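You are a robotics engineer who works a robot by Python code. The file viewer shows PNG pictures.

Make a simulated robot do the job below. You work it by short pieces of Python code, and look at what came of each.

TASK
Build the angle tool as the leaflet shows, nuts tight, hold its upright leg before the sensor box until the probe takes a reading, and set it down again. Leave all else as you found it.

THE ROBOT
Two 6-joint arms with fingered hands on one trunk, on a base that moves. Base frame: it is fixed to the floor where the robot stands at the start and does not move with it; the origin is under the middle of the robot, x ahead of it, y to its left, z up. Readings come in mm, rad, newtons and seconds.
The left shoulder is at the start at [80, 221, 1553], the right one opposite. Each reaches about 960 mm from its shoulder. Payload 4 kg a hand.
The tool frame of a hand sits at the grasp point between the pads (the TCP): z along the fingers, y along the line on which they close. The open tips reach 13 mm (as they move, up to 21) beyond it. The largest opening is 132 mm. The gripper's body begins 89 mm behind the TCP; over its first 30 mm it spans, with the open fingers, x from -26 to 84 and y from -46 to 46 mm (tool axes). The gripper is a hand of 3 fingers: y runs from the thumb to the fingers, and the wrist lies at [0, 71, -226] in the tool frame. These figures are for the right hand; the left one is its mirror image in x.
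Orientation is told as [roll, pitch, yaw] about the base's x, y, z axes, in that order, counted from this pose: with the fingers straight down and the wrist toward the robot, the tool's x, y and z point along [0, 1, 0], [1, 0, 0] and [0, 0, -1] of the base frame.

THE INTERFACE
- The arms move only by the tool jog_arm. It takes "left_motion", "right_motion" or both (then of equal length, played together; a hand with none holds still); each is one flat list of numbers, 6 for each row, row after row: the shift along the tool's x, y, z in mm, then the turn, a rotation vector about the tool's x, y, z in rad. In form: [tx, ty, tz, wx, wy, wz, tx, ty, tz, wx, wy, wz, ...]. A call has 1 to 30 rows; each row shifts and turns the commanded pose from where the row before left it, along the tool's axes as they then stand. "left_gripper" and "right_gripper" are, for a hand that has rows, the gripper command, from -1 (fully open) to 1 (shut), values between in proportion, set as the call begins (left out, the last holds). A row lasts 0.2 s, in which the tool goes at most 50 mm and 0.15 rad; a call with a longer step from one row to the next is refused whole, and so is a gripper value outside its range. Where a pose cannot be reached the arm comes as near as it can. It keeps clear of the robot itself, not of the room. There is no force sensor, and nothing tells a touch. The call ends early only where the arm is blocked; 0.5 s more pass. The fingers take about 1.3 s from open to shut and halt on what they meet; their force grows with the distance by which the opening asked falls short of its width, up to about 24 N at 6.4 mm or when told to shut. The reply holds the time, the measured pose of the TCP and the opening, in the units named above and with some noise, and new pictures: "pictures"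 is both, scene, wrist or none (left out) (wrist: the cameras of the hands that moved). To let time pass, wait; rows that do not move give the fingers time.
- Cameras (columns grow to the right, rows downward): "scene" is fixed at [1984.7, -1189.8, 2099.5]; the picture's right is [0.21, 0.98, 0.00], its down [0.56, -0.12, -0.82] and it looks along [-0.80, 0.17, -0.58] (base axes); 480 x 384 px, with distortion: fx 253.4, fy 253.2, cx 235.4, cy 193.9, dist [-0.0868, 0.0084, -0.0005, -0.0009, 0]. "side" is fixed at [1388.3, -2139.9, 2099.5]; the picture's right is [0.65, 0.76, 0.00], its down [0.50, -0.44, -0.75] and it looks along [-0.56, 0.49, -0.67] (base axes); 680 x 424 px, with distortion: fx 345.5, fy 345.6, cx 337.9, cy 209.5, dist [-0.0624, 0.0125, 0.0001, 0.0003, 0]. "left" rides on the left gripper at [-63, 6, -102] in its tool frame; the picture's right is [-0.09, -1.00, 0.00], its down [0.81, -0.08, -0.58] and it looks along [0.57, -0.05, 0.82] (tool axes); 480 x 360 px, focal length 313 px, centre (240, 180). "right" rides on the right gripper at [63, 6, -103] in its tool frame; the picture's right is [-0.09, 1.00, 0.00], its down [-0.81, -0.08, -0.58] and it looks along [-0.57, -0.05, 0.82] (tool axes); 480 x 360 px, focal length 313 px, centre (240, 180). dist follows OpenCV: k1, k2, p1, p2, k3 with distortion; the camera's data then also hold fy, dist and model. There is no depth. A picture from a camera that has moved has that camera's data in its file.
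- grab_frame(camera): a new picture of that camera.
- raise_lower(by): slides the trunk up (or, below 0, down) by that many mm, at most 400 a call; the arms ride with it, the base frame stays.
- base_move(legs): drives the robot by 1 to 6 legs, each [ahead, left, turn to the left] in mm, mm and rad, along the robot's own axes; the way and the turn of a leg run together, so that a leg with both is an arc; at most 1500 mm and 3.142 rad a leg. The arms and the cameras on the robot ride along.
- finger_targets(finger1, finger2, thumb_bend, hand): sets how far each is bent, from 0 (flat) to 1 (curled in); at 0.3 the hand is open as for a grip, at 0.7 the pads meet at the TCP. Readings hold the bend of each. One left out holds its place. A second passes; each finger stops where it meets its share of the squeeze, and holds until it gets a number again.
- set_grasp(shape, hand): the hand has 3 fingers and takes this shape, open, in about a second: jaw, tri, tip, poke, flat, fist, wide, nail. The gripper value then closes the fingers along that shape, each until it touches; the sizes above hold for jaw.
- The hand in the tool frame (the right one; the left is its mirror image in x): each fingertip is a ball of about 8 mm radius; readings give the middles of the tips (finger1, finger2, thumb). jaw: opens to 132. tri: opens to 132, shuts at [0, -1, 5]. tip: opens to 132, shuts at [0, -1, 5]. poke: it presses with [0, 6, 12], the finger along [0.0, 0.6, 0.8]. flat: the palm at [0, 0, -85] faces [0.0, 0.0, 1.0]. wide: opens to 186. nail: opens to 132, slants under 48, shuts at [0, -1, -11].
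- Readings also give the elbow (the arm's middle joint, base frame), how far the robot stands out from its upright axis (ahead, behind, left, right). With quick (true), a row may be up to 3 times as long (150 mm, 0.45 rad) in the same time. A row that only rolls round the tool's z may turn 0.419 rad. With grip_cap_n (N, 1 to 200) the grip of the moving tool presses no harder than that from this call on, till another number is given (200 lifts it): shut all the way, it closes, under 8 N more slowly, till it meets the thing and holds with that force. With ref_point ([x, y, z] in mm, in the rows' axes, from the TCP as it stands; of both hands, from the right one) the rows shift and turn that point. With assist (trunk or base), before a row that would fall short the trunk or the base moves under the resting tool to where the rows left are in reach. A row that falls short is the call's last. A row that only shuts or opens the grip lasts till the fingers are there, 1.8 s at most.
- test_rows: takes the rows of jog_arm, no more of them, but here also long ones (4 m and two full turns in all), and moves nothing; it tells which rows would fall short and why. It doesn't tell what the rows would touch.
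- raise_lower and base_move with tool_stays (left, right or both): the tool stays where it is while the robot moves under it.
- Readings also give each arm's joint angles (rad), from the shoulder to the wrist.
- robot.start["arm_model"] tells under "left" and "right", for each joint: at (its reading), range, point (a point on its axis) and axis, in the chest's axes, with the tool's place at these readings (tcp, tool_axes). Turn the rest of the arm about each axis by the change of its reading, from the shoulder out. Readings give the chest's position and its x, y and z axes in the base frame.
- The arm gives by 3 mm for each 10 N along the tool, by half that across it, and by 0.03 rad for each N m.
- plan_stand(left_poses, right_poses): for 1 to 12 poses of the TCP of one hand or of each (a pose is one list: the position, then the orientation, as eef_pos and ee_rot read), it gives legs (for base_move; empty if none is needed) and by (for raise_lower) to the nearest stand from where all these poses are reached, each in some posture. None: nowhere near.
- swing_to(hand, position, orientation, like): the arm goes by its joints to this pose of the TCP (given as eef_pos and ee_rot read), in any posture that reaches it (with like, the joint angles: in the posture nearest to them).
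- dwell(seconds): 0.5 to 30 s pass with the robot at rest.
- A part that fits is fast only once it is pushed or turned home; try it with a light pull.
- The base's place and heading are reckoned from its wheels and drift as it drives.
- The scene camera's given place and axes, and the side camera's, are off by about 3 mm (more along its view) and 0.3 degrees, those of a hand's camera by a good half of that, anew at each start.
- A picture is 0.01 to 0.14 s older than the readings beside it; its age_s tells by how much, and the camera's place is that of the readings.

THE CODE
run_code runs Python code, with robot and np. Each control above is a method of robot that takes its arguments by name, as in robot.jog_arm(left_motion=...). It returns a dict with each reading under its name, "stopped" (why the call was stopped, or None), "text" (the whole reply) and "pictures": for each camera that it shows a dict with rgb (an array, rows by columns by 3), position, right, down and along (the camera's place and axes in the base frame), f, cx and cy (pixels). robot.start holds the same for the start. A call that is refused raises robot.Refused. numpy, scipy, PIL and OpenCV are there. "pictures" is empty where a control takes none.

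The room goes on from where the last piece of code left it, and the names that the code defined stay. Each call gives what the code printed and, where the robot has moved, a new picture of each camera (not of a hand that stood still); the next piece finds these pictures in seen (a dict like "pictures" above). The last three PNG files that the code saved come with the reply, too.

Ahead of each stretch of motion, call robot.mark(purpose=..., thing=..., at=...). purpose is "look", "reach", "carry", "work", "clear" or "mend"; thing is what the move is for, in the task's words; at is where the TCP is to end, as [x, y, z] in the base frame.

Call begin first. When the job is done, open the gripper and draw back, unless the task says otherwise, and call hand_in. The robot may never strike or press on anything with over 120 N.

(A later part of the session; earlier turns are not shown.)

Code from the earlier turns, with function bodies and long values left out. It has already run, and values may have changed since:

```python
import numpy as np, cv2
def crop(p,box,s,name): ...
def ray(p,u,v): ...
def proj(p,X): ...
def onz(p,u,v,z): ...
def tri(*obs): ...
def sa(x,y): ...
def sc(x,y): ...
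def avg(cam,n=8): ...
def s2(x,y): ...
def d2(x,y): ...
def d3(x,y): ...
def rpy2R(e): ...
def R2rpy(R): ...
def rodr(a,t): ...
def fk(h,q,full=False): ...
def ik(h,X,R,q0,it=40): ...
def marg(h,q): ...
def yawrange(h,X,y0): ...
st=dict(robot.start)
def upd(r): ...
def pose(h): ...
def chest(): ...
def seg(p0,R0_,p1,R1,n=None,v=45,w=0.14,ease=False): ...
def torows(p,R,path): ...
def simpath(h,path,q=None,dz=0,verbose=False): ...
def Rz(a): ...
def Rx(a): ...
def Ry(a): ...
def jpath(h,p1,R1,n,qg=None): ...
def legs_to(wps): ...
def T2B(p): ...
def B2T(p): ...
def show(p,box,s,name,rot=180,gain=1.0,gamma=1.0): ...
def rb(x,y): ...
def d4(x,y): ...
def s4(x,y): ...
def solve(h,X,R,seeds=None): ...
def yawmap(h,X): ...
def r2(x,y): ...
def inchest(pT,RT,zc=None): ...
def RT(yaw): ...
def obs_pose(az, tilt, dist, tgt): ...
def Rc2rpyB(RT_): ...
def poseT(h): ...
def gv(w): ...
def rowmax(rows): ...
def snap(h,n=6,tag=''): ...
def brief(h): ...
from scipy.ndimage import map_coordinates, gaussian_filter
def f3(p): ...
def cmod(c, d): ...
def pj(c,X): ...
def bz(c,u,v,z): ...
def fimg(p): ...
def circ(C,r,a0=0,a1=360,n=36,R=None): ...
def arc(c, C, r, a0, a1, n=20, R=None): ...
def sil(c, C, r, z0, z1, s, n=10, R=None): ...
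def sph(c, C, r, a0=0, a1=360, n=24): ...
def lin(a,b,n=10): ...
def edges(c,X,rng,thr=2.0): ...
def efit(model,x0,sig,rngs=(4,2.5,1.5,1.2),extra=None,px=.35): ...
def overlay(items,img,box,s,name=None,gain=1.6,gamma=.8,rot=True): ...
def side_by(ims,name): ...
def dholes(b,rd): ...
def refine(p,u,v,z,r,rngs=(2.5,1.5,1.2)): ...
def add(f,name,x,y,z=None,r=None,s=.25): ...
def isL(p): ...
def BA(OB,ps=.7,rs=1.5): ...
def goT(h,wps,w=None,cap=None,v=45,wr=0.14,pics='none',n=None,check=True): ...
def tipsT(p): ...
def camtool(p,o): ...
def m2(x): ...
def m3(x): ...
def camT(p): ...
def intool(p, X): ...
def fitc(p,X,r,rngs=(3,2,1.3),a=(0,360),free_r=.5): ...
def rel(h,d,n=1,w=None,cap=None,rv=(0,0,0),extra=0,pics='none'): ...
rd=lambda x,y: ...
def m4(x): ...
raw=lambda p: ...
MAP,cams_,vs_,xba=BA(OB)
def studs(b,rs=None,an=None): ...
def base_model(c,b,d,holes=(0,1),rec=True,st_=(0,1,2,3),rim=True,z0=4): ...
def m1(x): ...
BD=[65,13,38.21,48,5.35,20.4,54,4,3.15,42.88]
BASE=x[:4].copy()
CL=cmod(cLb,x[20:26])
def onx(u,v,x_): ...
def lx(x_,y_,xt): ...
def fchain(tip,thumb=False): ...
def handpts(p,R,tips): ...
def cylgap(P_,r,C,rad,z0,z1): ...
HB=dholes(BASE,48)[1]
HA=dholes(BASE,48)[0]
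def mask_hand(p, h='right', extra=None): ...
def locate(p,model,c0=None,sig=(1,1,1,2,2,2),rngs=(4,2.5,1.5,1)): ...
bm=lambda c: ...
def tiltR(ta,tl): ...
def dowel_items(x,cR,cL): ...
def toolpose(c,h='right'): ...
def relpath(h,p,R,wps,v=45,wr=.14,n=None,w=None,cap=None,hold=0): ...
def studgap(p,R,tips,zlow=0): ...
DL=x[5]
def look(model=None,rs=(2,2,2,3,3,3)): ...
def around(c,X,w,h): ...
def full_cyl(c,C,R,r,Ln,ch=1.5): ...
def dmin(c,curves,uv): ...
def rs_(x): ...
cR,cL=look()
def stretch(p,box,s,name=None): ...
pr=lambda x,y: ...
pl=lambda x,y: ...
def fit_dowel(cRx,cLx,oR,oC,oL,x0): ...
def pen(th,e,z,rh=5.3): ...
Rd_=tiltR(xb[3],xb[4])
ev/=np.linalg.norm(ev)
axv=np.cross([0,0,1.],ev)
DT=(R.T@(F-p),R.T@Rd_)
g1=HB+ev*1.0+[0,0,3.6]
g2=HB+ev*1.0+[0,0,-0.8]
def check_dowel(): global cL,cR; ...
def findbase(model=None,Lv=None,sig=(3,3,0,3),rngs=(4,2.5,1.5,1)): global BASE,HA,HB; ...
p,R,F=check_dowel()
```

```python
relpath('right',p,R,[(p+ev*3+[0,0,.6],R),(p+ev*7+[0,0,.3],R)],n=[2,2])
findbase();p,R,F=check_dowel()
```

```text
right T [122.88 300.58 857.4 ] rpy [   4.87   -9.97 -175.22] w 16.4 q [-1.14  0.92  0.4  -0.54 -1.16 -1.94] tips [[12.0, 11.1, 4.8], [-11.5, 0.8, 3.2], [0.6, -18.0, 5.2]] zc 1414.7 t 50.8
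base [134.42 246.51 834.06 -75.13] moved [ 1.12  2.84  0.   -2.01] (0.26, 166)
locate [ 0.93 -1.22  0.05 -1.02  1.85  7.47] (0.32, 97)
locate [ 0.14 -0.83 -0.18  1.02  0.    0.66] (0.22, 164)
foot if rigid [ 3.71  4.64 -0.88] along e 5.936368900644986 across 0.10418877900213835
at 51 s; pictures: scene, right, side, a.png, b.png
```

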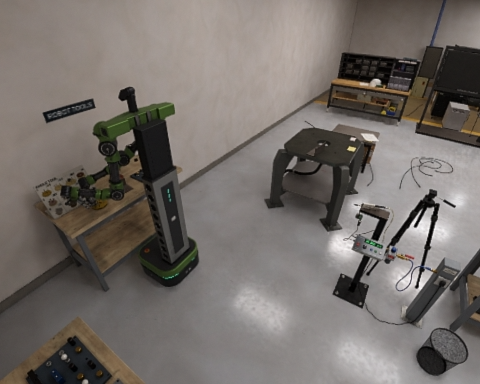

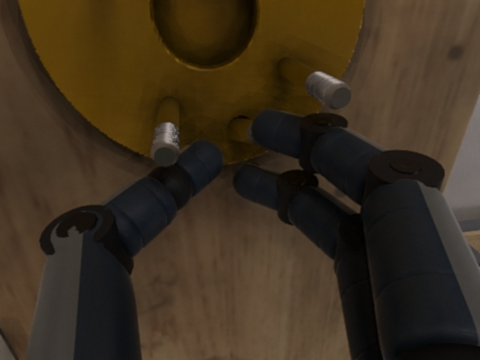

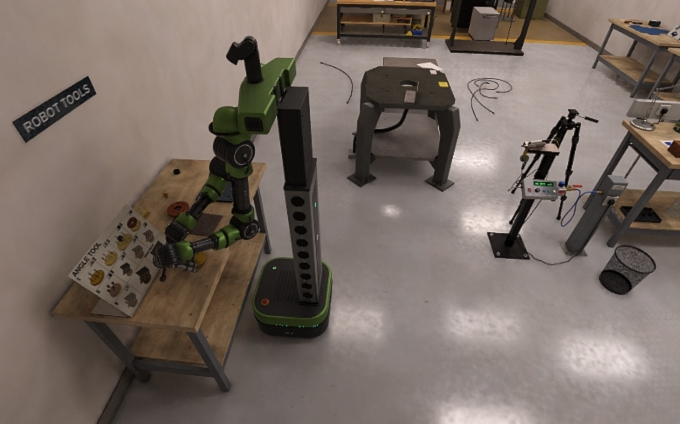

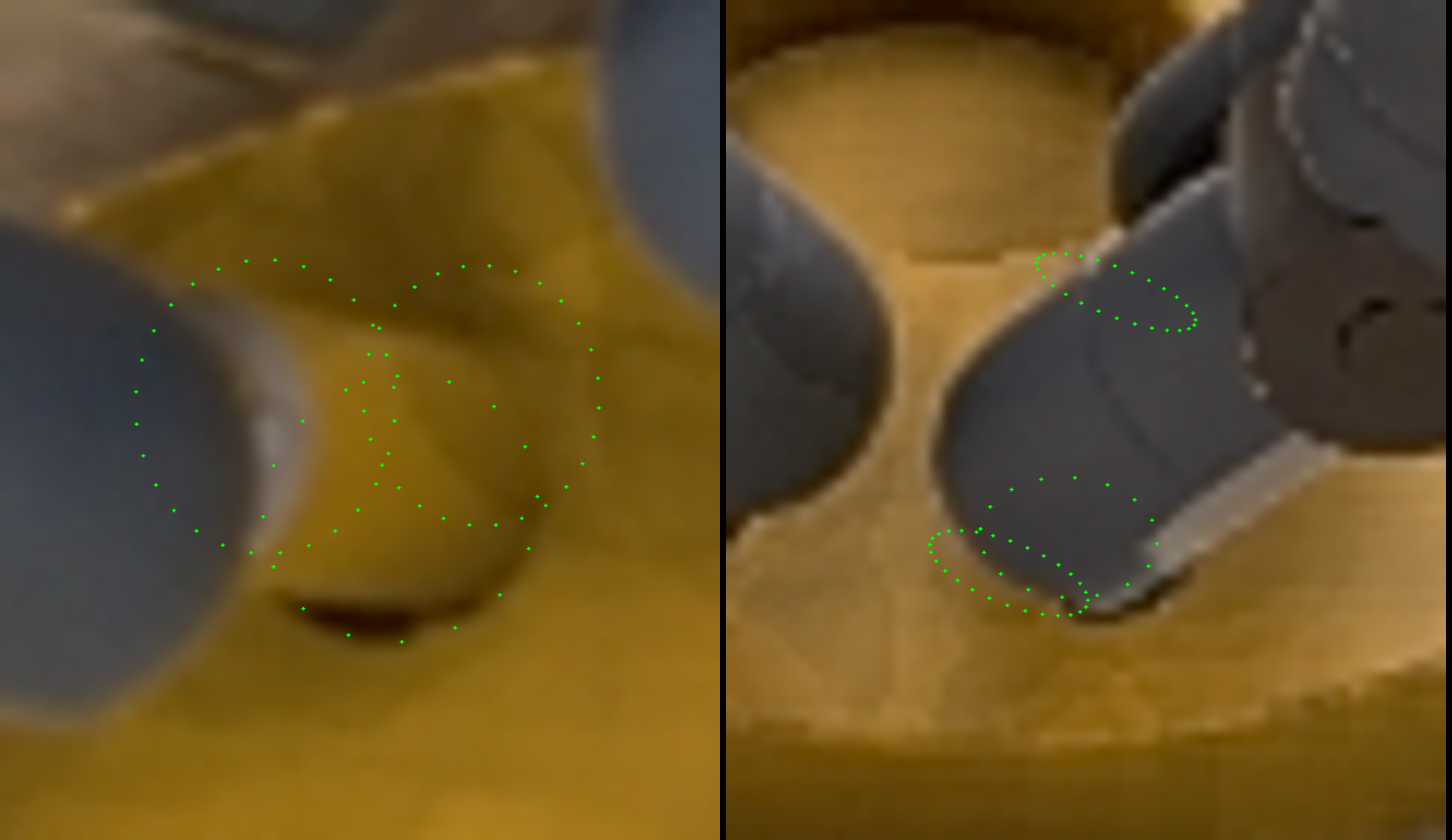

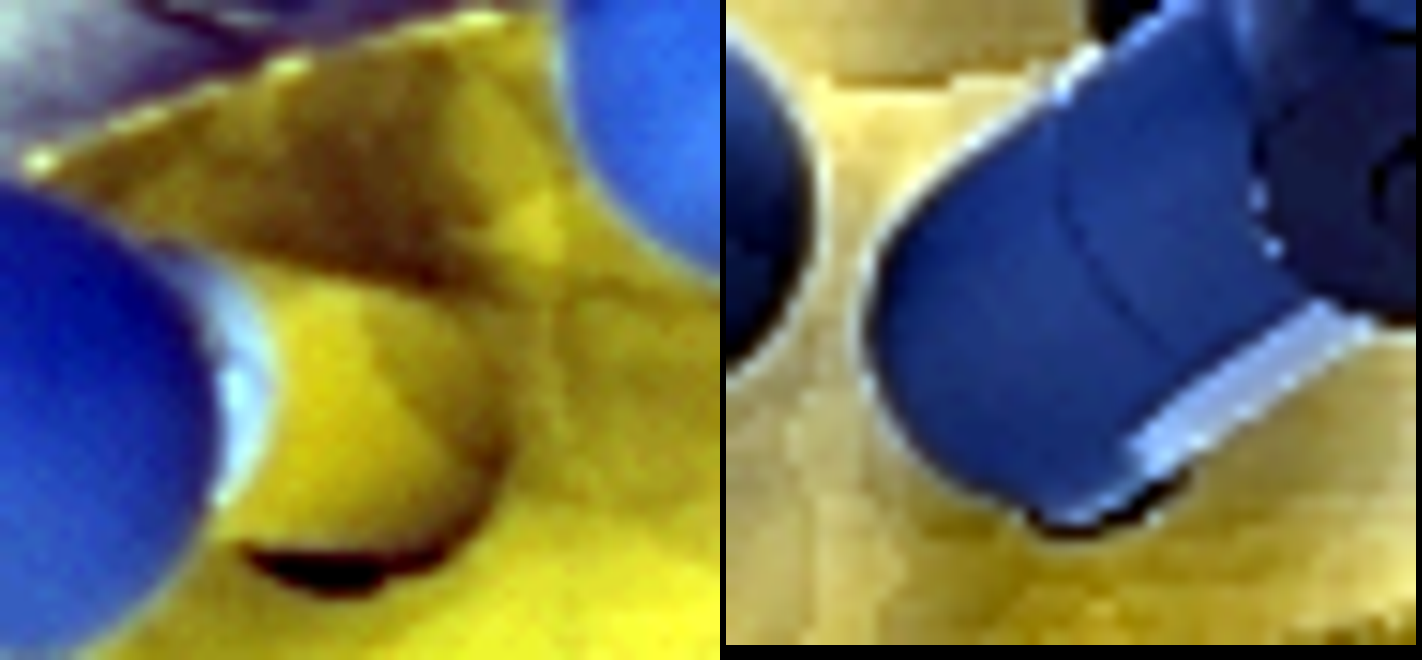

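```python
relpath('right',p,R,[(p+[0,0,4.5],R)],n=[3])
findbase();p,R,F=check_dowel()
```

```text
right T [122.67 300.5  860.3 ] rpy [   4.76   -9.97 -175.22] w 15.0 q [-1.14  0.89  0.47 -0.53 -1.19 -1.96] tips [[11.8, 9.2, 4.7], [-11.5, 0.8, 3.2], [0.6, -18.0, 5.2]] zc 1413.6 t 51.8
base [134.27 245.92 834.06 -75.16] moved [-0.15 -0.59  0.   -0.03] (0.27, 162)
locate [ 0.6  -1.6  -1.16  0.67 -0.28  4.28] (0.32, 92)
locate [ 0.16 -0.85 -0.28  0.56 -0.09  0.29] (0.27, 162)
foot if rigid [3.69 4.72 1.59] along e 5.988074503438992 across 0.1787058786618951
at 52 s; pictures: scene, side, a.png, b.png
```

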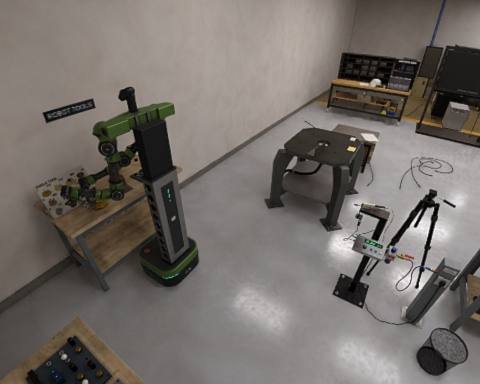

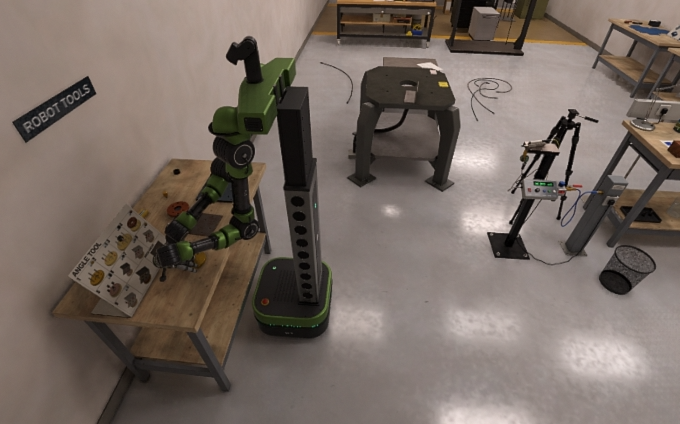

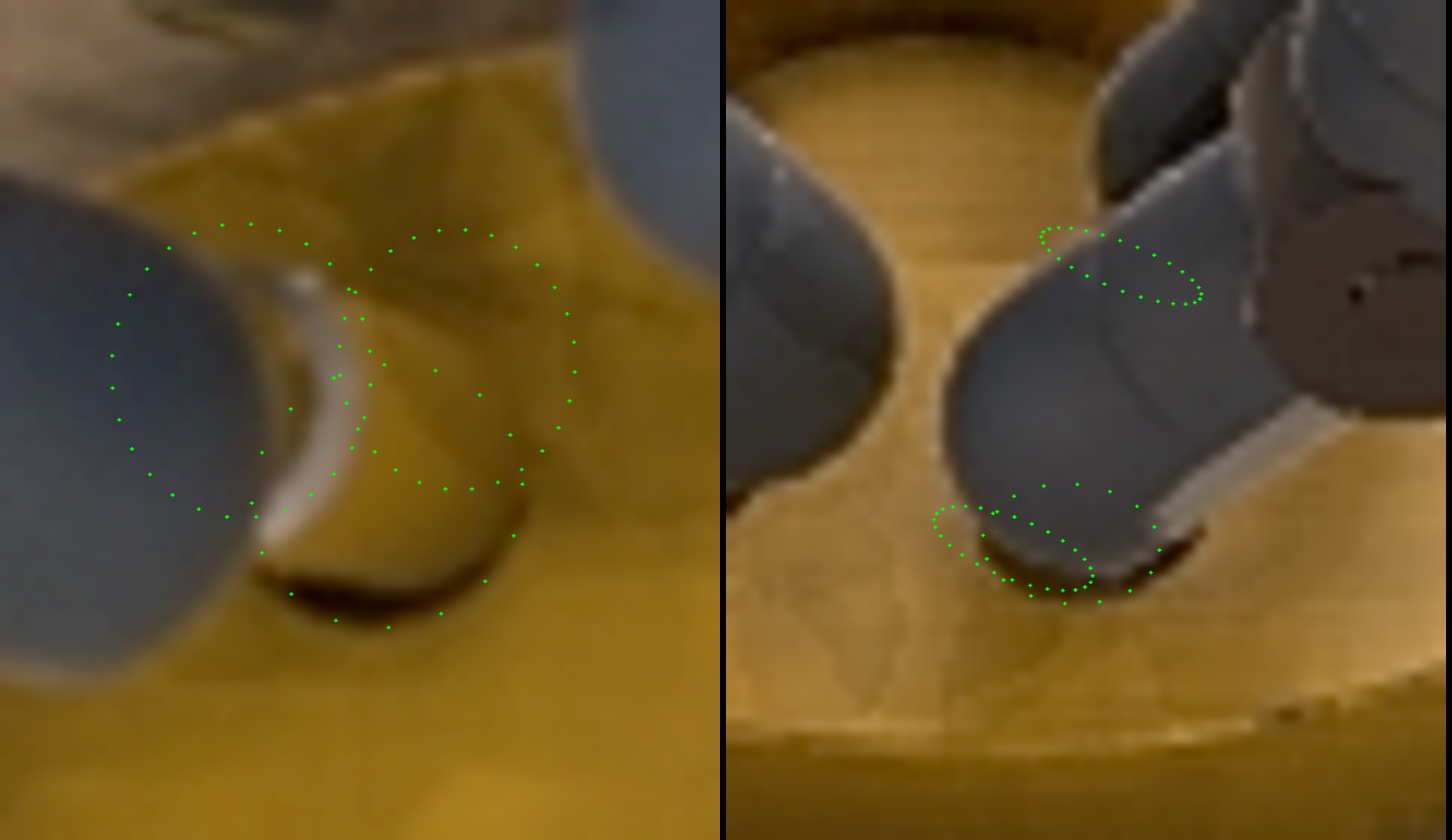

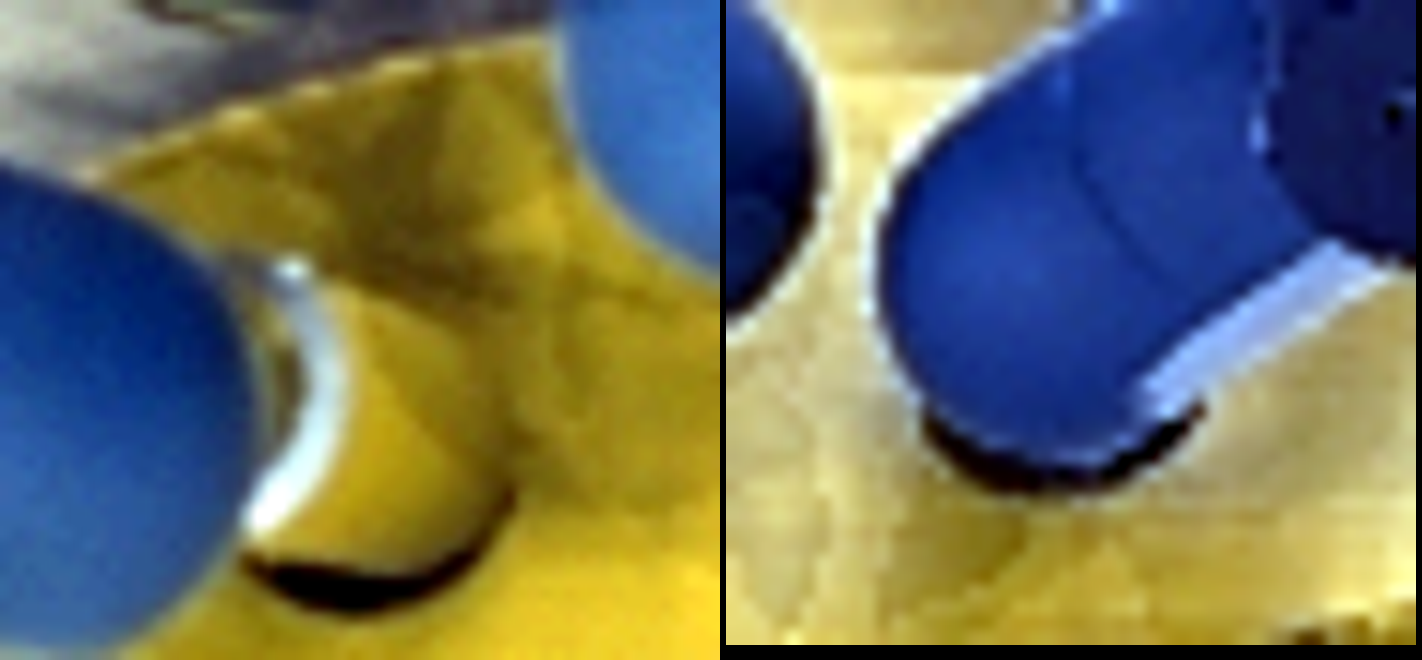

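```python
relpath('right',p,R,[(p+ev*3.5+[0,0,1.6],R)],n=[3])
findbase();p,R,F=check_dowel()
```

```text
right T [124.99 305.35 863.1 ] rpy [   4.76   -9.97 -175.22] w 14.2 q [-1.14  0.93  0.38 -0.54 -1.15 -1.94] tips [[12.2, 8.9, 3.9], [-11.5, 0.8, 3.2], [0.6, -18.0, 5.2]] zc 1413.6 t 53.0
base [135.18 245.83 834.06 -76.93] moved [ 0.91 -0.09  0.   -1.77] (0.25, 152)
locate [ 2.07 -0.97 -1.49  8.61 -4.77 11.14] (0.32, 75)
locate [ 0.01 -0.46 -0.33 -0.02  0.18  0.91] (0.25, 151)
foot if rigid [5.29 8.73 1.88] along e 10.095258793561655 across 1.502859926782208
at 53 s; pictures: scene, right, side, a.png, b.png
```

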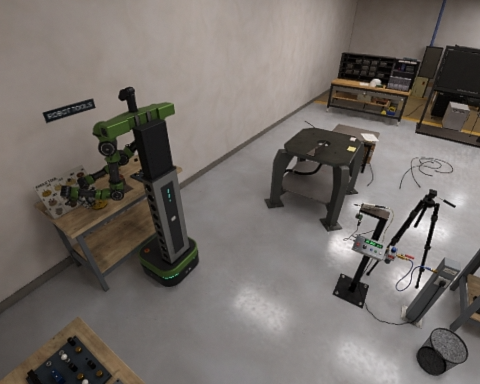

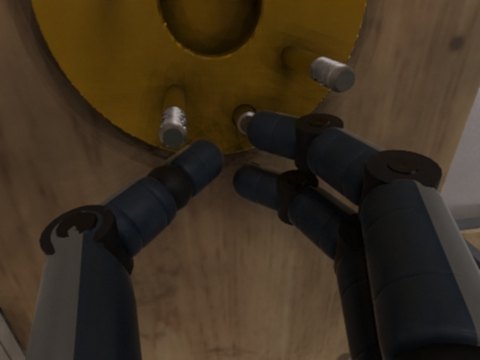

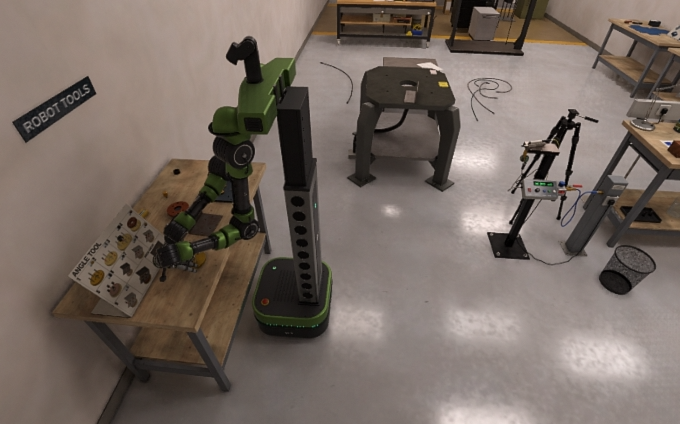

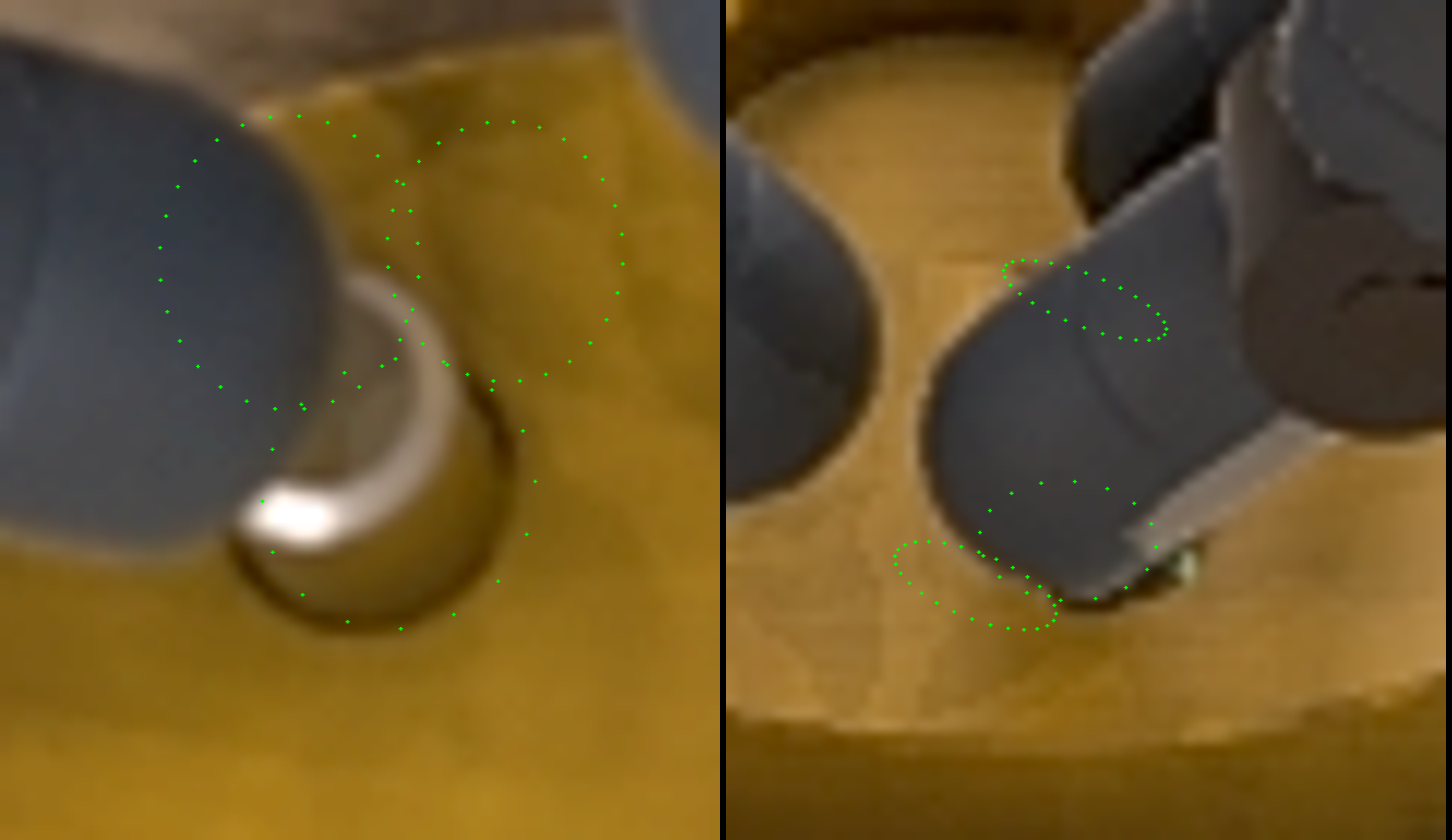

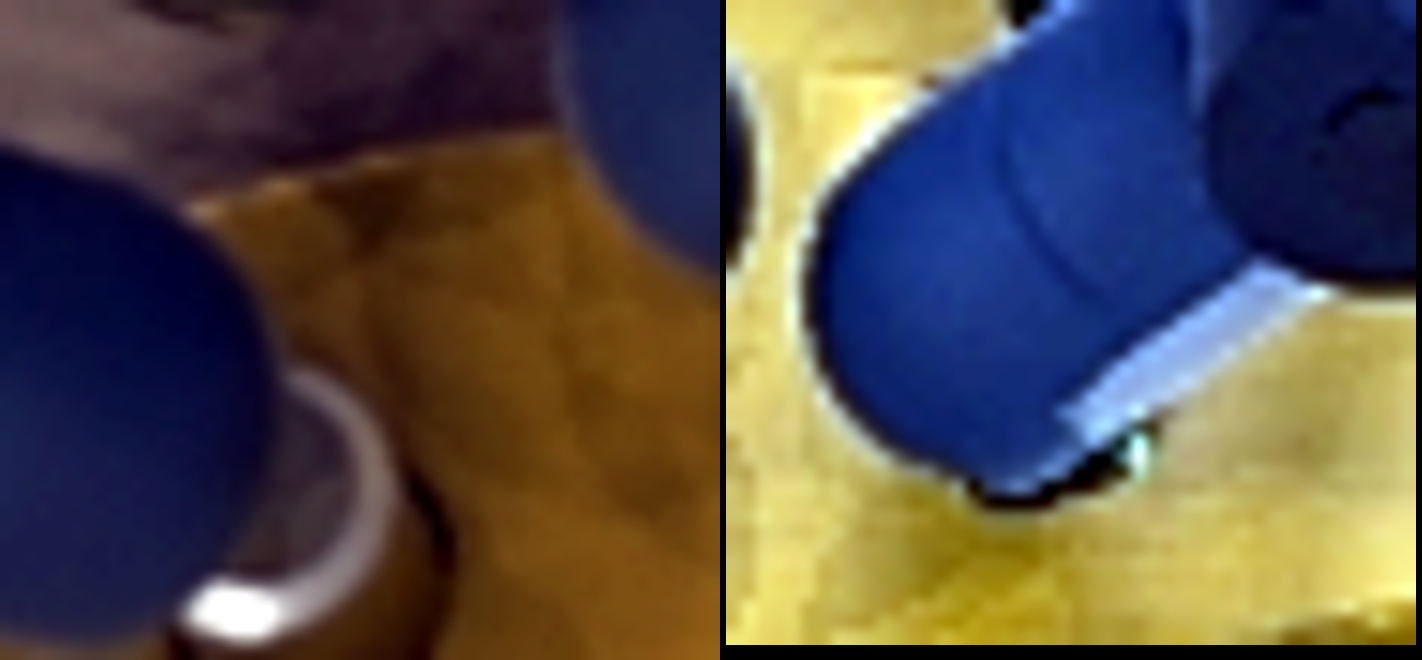

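```python
Lv=cL['img'];Rv=cR['img']
for y0 in(-73,-75):
    BASE=np.array([134.3,245.9,834.06,y0]);c=findbase(Lv=Lv,rngs=(2,1.5,1))
Rv['mask']=mask_hand(Rv);cR=locate(Rv,bm,sig=(2,2,2,3,3,3),rngs=(4,2,1.2));del Rv['mask']
side_by([overlay(bm(c),Lv,(160,70,335,230),5),overlay(bm(cR),Rv,(120,40,370,170),4)],'a.png')
def dtop(cR,H0,h0=10.5,a=(-10,130)):
    m=lambda x:[(cR,arc(cR,[x[0],x[1],x[2]-1.5],5,a[0],a[1],12)),(cR,arc(cR,[x[0],x[1],BASE[2]],5.35,-60,90,12))]
    x,sd,q=efit(m,[H0[0],H0[1],BASE[2]+h0],[.5,.5,3],(2,1.2));print('dowel',x-H0,q);return x,m(x)
x,it=dtop(cR,HB);overlay(it,Rv,around(cR,HB+[0,0,5],25,25),14,'b.png')
```

```text
base [134.21 245.29 834.06 -75.04] moved [-0.09 -0.61  0.   -2.04] (0.21, 156)
base [134.2  245.28 834.06 -75.  ] moved [-0.1  -0.62  0.   -0.  ] (0.22, 157)
locate [ 0.88  0.2  -1.23 -0.62 -1.19  2.35] (0.29, 44)
dowel [-0.04  0.25  8.94] (0.27, 7)
at 53 s; pictures: a.png, b.png
```

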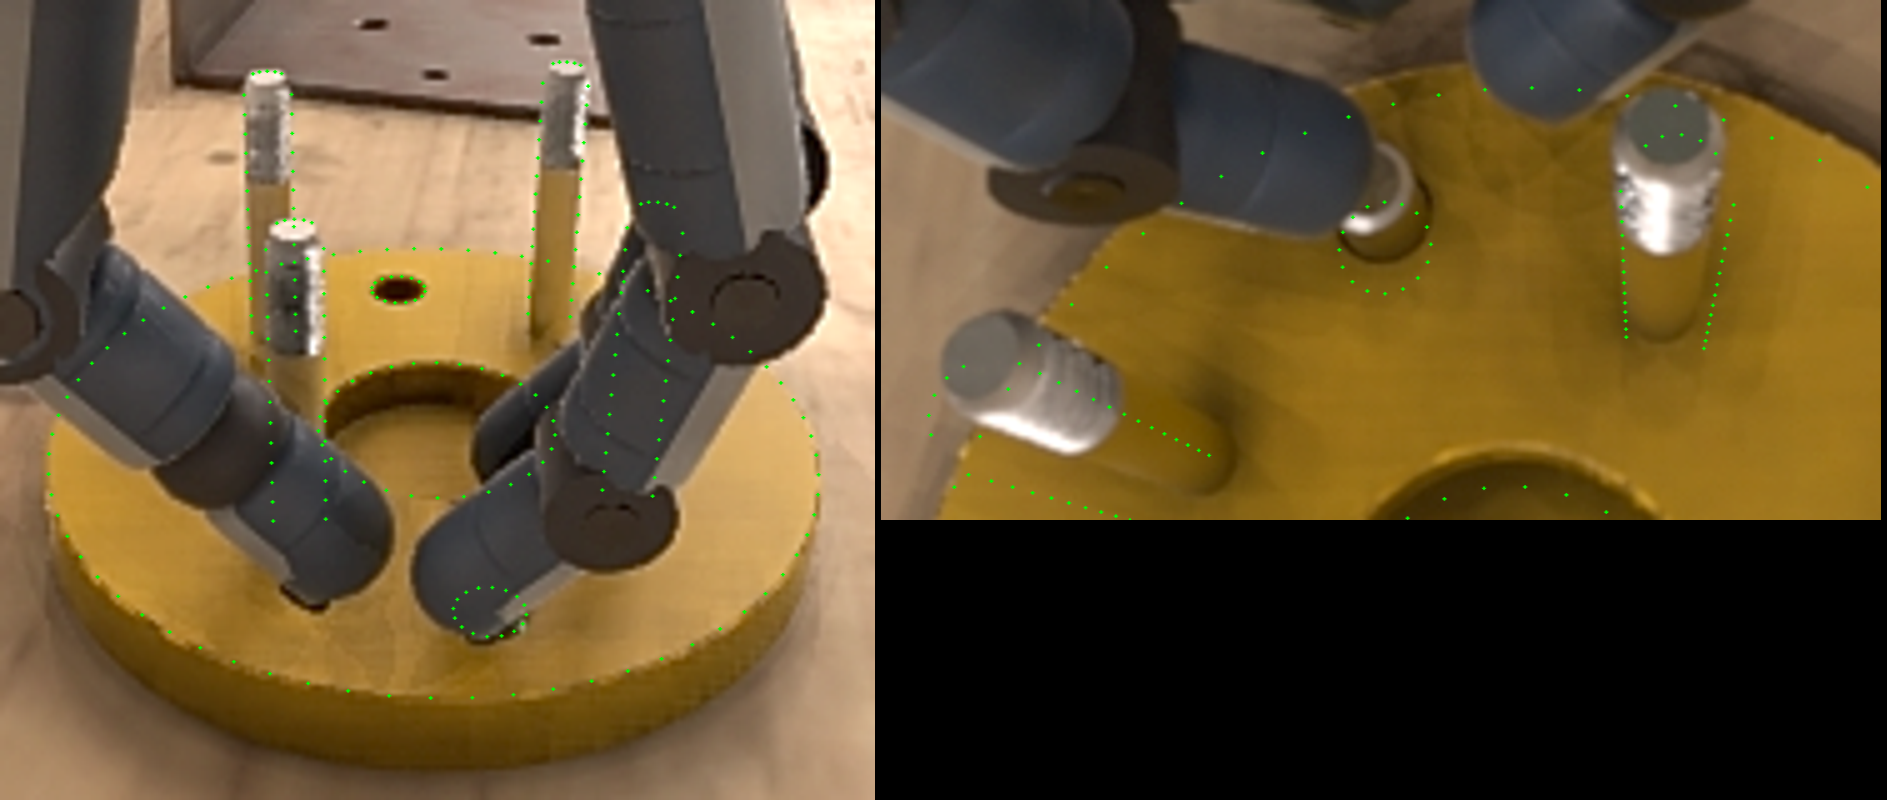

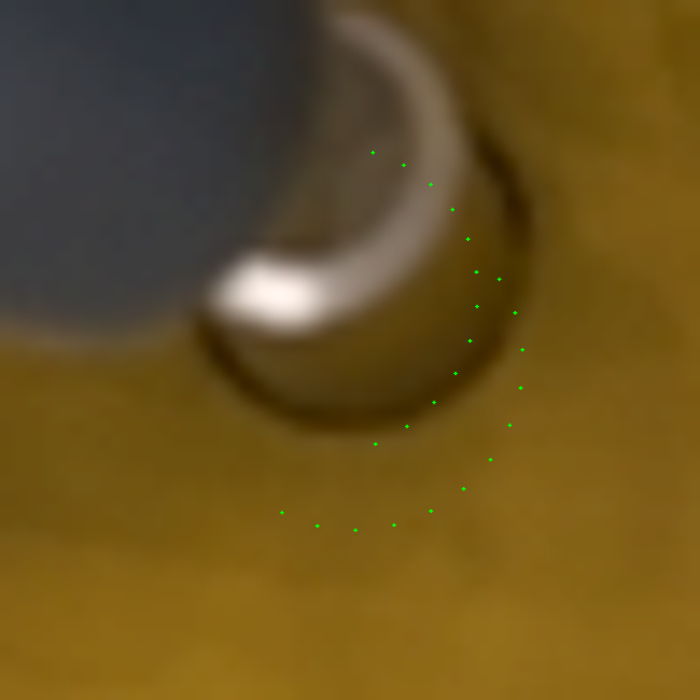

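```python
def gradimg(p):
    if 'gx' not in p:
        F=np.stack([gaussian_filter(p['rgb'][...,k].astype(float),1.0) for k in range(3)],-1);p['gy'],p['gx']=np.gradient(F,axis=(0,1))
    return p['gx'],p['gy']
def score(items):
    s=0
    for c,X in items:
        U=pj(c,X);Tg=np.gradient(U,axis=0);Tg/=np.linalg.norm(Tg,axis=1)[:,None]+1e-9;gx,gy=gradimg(c['img'])
        ok=(U[:,0]>1)&(U[:,0]<478)&(U[:,1]>1)&(U[:,1]<358);U=U[ok];Tg=Tg[ok];i,j=U[:,1].round().astype(int),U[:,0].round().astype(int)
        g=np.linalg.norm(-gx[i,j]*Tg[:,1:2]+gy[i,j]*Tg[:,:1],axis=1);m=c['img'].get('mask')
        if m is not None: g=g*~m[i,j]
        s+=np.sqrt(np.minimum(g,15)).sum()
    return s
def coarse(fn,x0,idx,span,step):
    import itertools
    best=(-1,None)
    for d in itertools.product(*[np.arange(-sp,sp+1e-6,stp) for sp,stp in zip(span,step)]):
        x=np.array(x0,float);x[list(idx)]+=d;s=score(fn(x))
        if s>best[0]: best=(s,x)
    return best[1]
def locate(p,model,c0=None,sig=(1,1,1,2,2,2),rngs=(2.5,1.5,1),span=4.5):
    c0=camT(p) if c0 is None else dict(c0,img=p);d0=np.zeros(6)
    if span:
        it=model(c0);d0=coarse(lambda x:[(cmod(c0,x),X) for c,X in it],d0,(0,1),(span,span),(.75,.75))
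    x,sd,q=efit(lambda x:model(cmod(c0,x)),d0,sig,rngs);p['cam']=cmod(c0,x);print('locate',x,q);return p['cam']
Rv['mask']=mask_hand(Rv);cR=locate(Rv,bm,sig=(2,2,2,3,3,3));del Rv['mask']
x,it=dtop(cR,HB);side_by([overlay(bm(cR),Rv,(120,40,370,170),4),overlay(it,Rv,around(cR,HB+[0,0,5],25,25),14)],'b.png')
p,R=toolpose(cR);print([p+R@t-HB for t in st['right_fingertips']])
```

```text
locate [ 1.18 -3.89 -0.84 -4.25  0.44  5.65] (0.29, 99)
dowel [ 0.09 -0.02 13.15] (0.13, 24)
[array([-4.67, -2.56, 26.5 ]), array([ 1.24, 21.65, 23.93]), array([20.45, 10.89, 19.58])]
at 53 s; pictures: b.png
```

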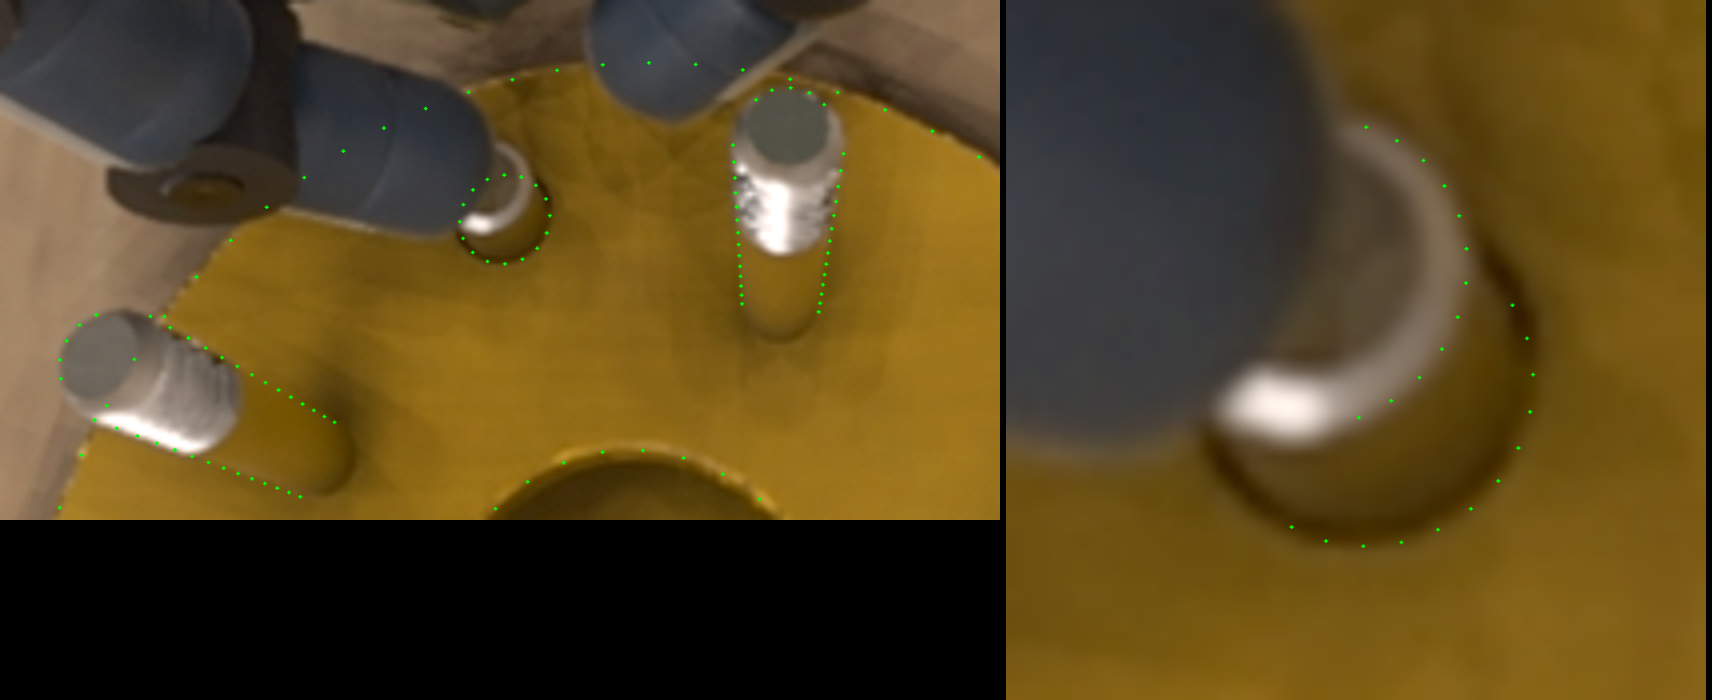

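```python
robot.mark(purpose='work',thing='dowel pin',at=list(map(float,T2B(HB+[5,12,22]))))
f1=p+R@st['right_fingertips'][0];Q=rodr(axv,np.radians(-6))
wps=[(HB+[0,0,25]+Q@(p-f1),Q@R),(HB+[0,0,17.5]+Q@(p-f1),Q@R)]
print([studgap(a,b,st['right_fingertips']) for a,b in wps],[wps[1][0]+wps[1][1]@t-HB for t in st['right_fingertips']])
relpath('right',p,R,wps,n=[2,3])
findbase(rngs=(2,1.5,1));cR,cL=look();p,R=toolpose(cR);print([p+R@t-HB for t in st['right_fingertips']])
side_by([overlay(bm(cR),cR['img'],(160,60,330,190),5),overlay(bm(cL),cL['img'],(160,70,335,230),5)],'a.png')
```

```text
[[68.3, 14.7, 11.0, 66.3], [68.3, 14.7, 10.5, 66.2]] [array([ 0. ,  0. , 17.5]), array([ 6.  , 24.33, 17.28]), array([25.49, 13.9 , 13.37])]
right T [130.36 305.58 857.1 ] rpy [   0.4    -5.79 -174.59] w 13.9 q [-1.15  0.79  0.64 -0.56 -1.17 -1.94] tips [[11.8, 7.8, 4.6], [-11.5, 0.8, 3.2], [0.6, -18.0, 5.2]] zc 1412.9 t 54.4
base [134.53 246.71 834.06 -75.11] moved [ 0.34  1.42  0.   -0.11] (0.24, 172)
locate [ 0.87 -0.37 -0.36 -1.56  1.96  7.  ] (0.28, 97)
locate [ 0.07 -0.69 -0.1   0.92  0.17  0.43] (0.22, 168)
[array([ 0.46,  0.38, 19.3 ]), array([ 5.44, 24.23, 19.85]), array([24.93, 13.83, 15.89])]
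at 54 s; pictures: scene, right, side, a.png
```

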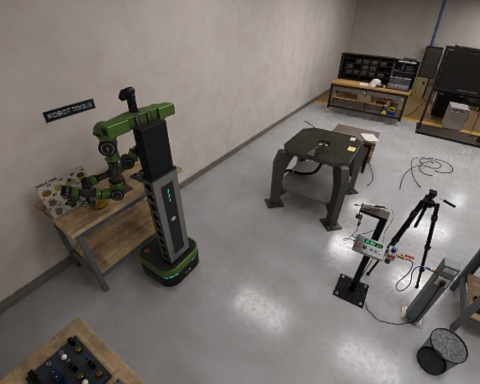

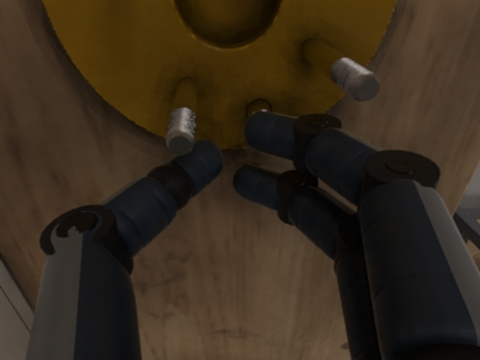

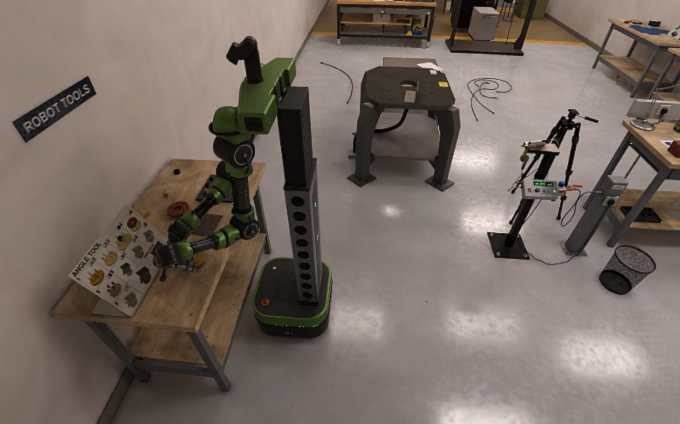

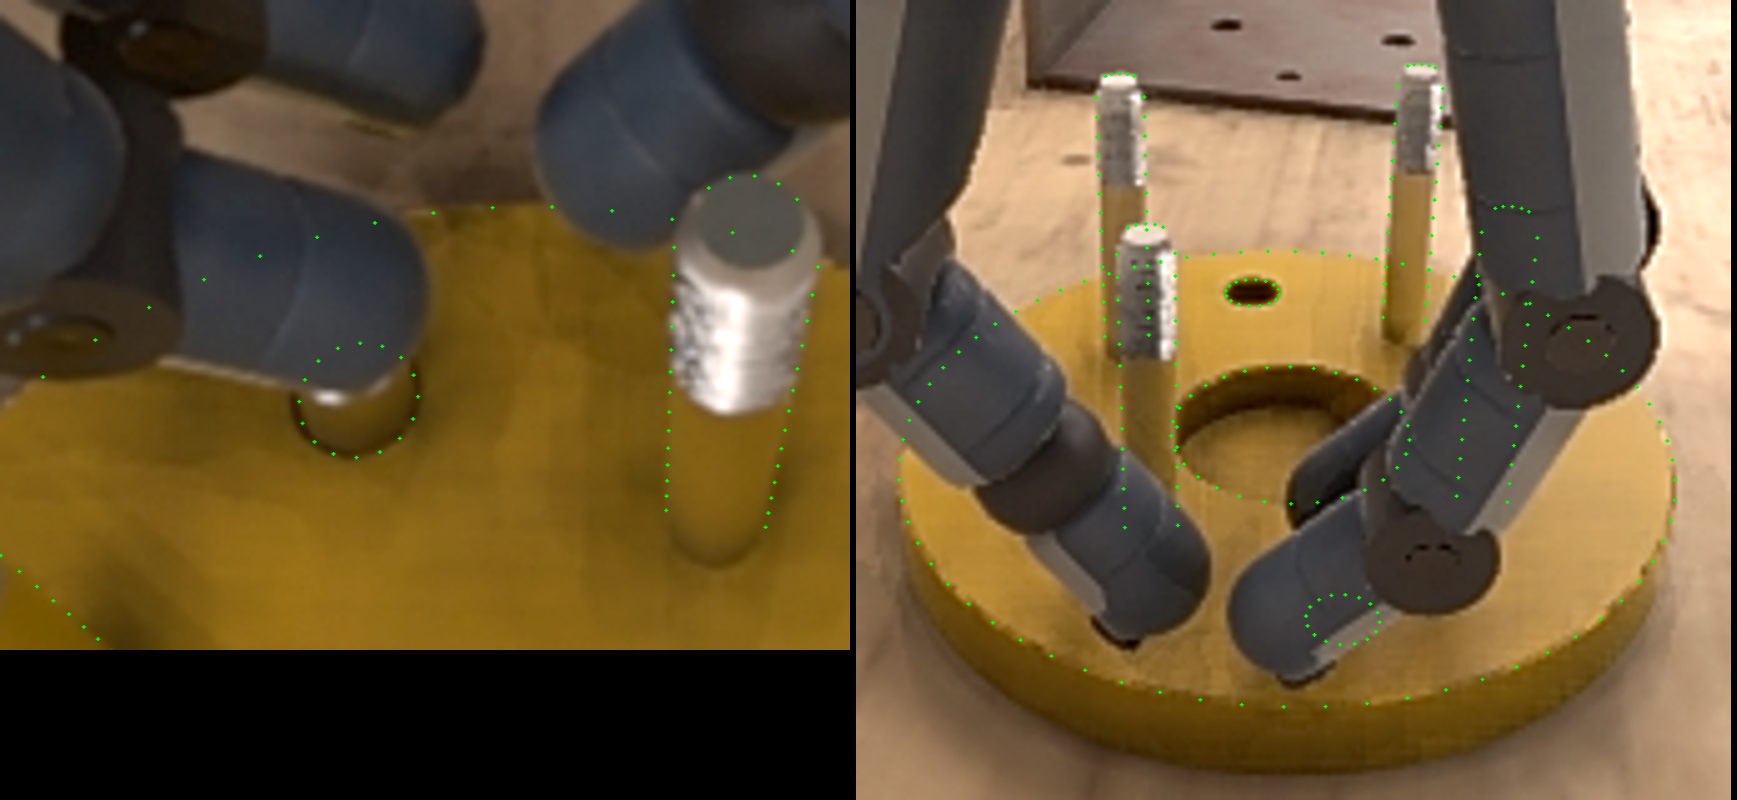

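```python
Q2=Rz(np.radians(0))
relpath('right',p,R,[(p+[0,0,-3],R)],n=[2],hold=1)
cR,cL=look();p2,R2_=toolpose(cR);print([p2+R2_@t-HB for t in st['right_fingertips']])
robot.mark(purpose='clear',thing='dowel pin',at=list(map(float,T2B(HB+[0,10,95]))))
p,R=poseT('right')
goT('right',[(p+[0,0,25],R),(p+[-4,-4,85],RT(182))],n=[1,2])
findbase(rngs=(2,1.5,1));cR,cL=look()
def dowel_h(cL,H0):
    m=lambda x:[(cL,circ([x[0],x[1],x[2]],4,n=16)),(cL,sil(cL,[x[0],x[1],BASE[2]],5,1,9,1,6)),(cL,sil(cL,[x[0],x[1],BASE[2]],5,1,9,-1,6))]
    x,sd,q=efit(m,[H0[0],H0[1],BASE[2]+12],[.3,.2,3],(2,1.2));print('dowel',x-H0,q);return m(x)
it=dowel_h(cL,HB);x,it2=dtop(cR,HB,12,(-70,70))
side_by([overlay(it2,cR['img'],around(cR,HB+[0,0,5],25,25),14),overlay(it,cL['img'],around(cL,HB+[0,0,5],25,25),14)],'a.png')
```

```text
right T [130.35 306.71 857.5 ] rpy [   0.4    -5.79 -174.59] w 13.8 q [-1.15  0.79  0.63 -0.56 -1.16 -1.93] tips [[11.4, 8.2, 3.2], [-11.5, 0.8, 3.2], [0.6, -18.0, 5.2]] zc 1412.9 t 55.0
locate [ 0.48 -0.43 -1.06 -1.33  0.65  4.67] (0.27, 96)
locate [-0.28 -0.18  0.05  0.7   0.11  0.73] (0.25, 171)
[array([-0.06,  0.8 , 20.04]), array([ 5.19, 24.27, 19.18]), array([24.7 , 13.88, 15.26])]
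right T [126.54 301.77 938.8 ] rpy [   0.23   -0.23 -178.09] w 13.8 q [-1.18  0.69  1.04 -0.63 -1.43 -2.  ] tips [[12.3, 8.1, 4.1], [-11.5, 0.8, 3.2], [0.6, -18.0, 5.2]] zc 1412.7 t 56.8
base [134.28 246.27 834.06 -75.04] moved [-0.26 -0.44  0.    0.07] (0.24, 255)
locate [ 0.48 -1.84 -0.99  1.   -2.63  6.11] (0.26, 101)
locate [ 0.07 -0.83 -0.45  0.44  0.11 -0.11] (0.21, 255)
dowel [ 0.02  0.01 12.04] (0.11, 28)
dowel [-0.   -0.36 13.41] (0.13, 24)
at 57 s; pictures: scene, right, side, a.png
```

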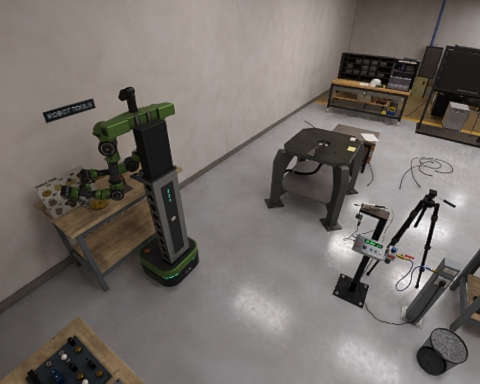

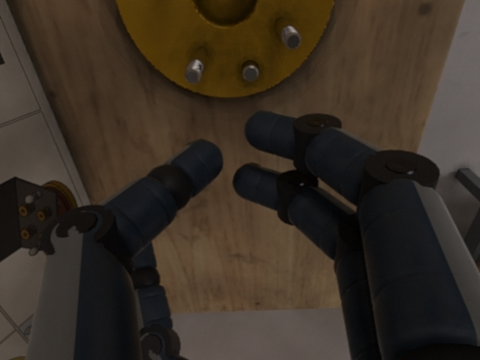

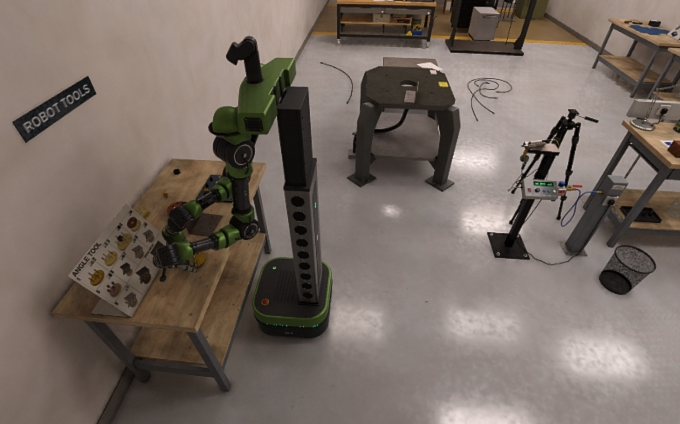

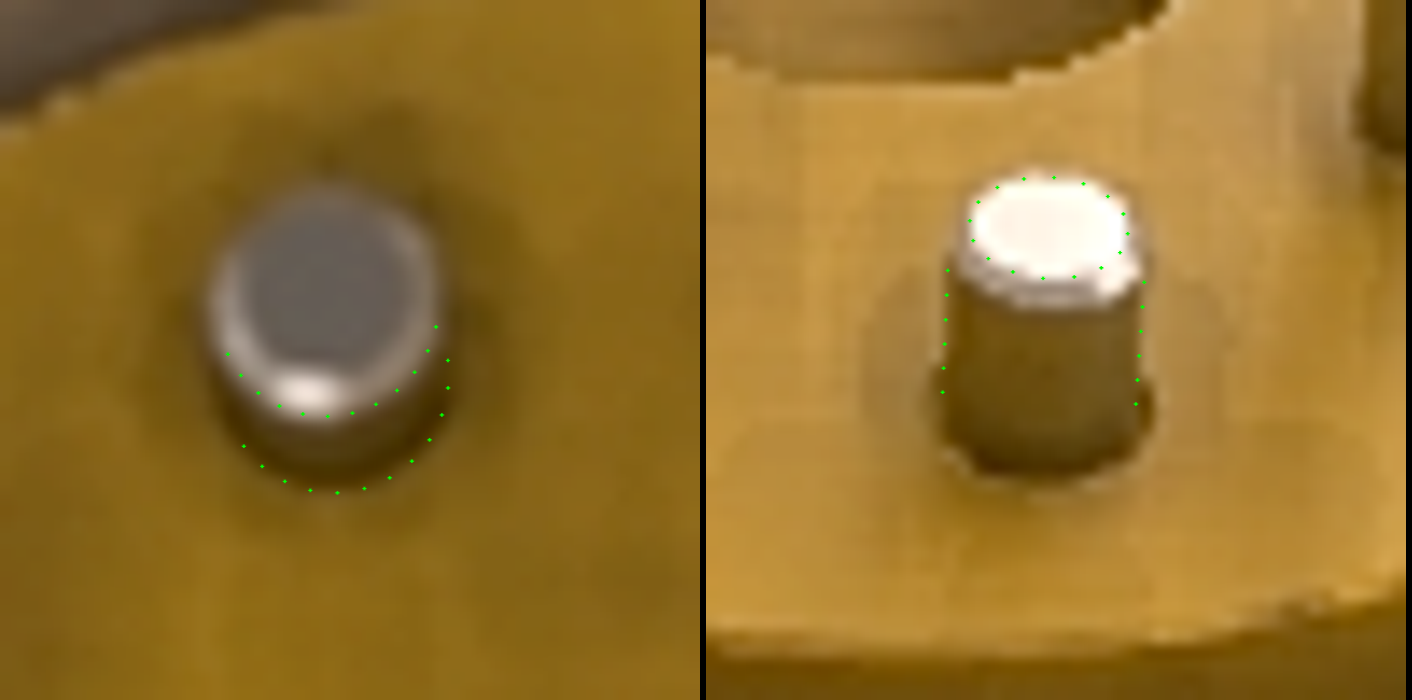

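```python
ZT=837.3
TRAY={'nut1':(np.r_[MAP['nut1'][:2],852.5],13),'nut2':(np.r_[MAP['nut2'][:2],852.5],13),'nut4':(np.r_[MAP['nut4'][:2],852.3],13),
      'w1':(np.r_[MAP['w1'][:2],849.6],11.6),'w2':(np.r_[MAP['w2'][:2],849.4],11.6),'w3':(np.r_[MAP['w3'][:2],849.3],11.6),'hole1':(np.array([102.3,-223.7,ZT]),6.1)}
def tray_model(c):
    o=[(c,circ(X,r,n=28)) for X,r in TRAY.values()]
    return o
def lookR(model,sig=(2,2,1.5,3,3,3),span=4.5):
    Rv=snap('right');Rv['mask']=mask_hand(Rv);c=locate(Rv,model,sig=sig,span=span);return c
D2=np.array([101.8,-279.7,ZT]);R=RT(150);pg=D2-R@[-6,-1,0]
robot.mark(purpose='reach',thing='second dowel pin',at=list(map(float,T2B(pg+[0,0,12.5]))))
p0,_=poseT('right')
goT('right',[([pg[0],pg[1]+90,925],155),([pg[0],pg[1]+12,895],150),(pg+[0,0,30],150),(pg+[0,0,19],150)],w=22,n=[11,2,1,1])
cR=lookR(tray_model);p,R=toolpose(cR)
def m5(x): return [(cR,arc(cR,[x[0],x[1],ZT+9],5,-80,80,12)),(cR,arc(cR,[x[0],x[1],ZT+10.5],4,110,250,10))]
x,sd,q=efit(m5,D2[:2],[2,2],(3,2,1.2));print(x,q,'tool',p,'dowel in tool',R.T@(np.r_[x,ZT]-p))
overlay(tray_model(cR)+m5(x),cR['img'],(0,0,480,360),3,'a.png')
```

```text
right T [  97.56 -284.07  851.5 ] rpy [ -0.46   0.06 150.29] w 21.7 q [-0.08 -0.46  2.19 -0.41 -1.15 -2.48] tips [[11.9, 18.2, 4.8], [-12.6, 18.9, 5.2], [-0.3, -20.0, 4.0]] zc 1414.3 t 60.8
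locate [ 0.5  -1.45 -0.36  4.75  2.5   2.11] (0.2, 87)
[ 101.74 -280.03] (0.13, 22) tool [  97.32 -285.31  851.15] dowel in tool [-6.71 -1.27 13.88]
at 61 s; pictures: scene, right, side, a.png
```

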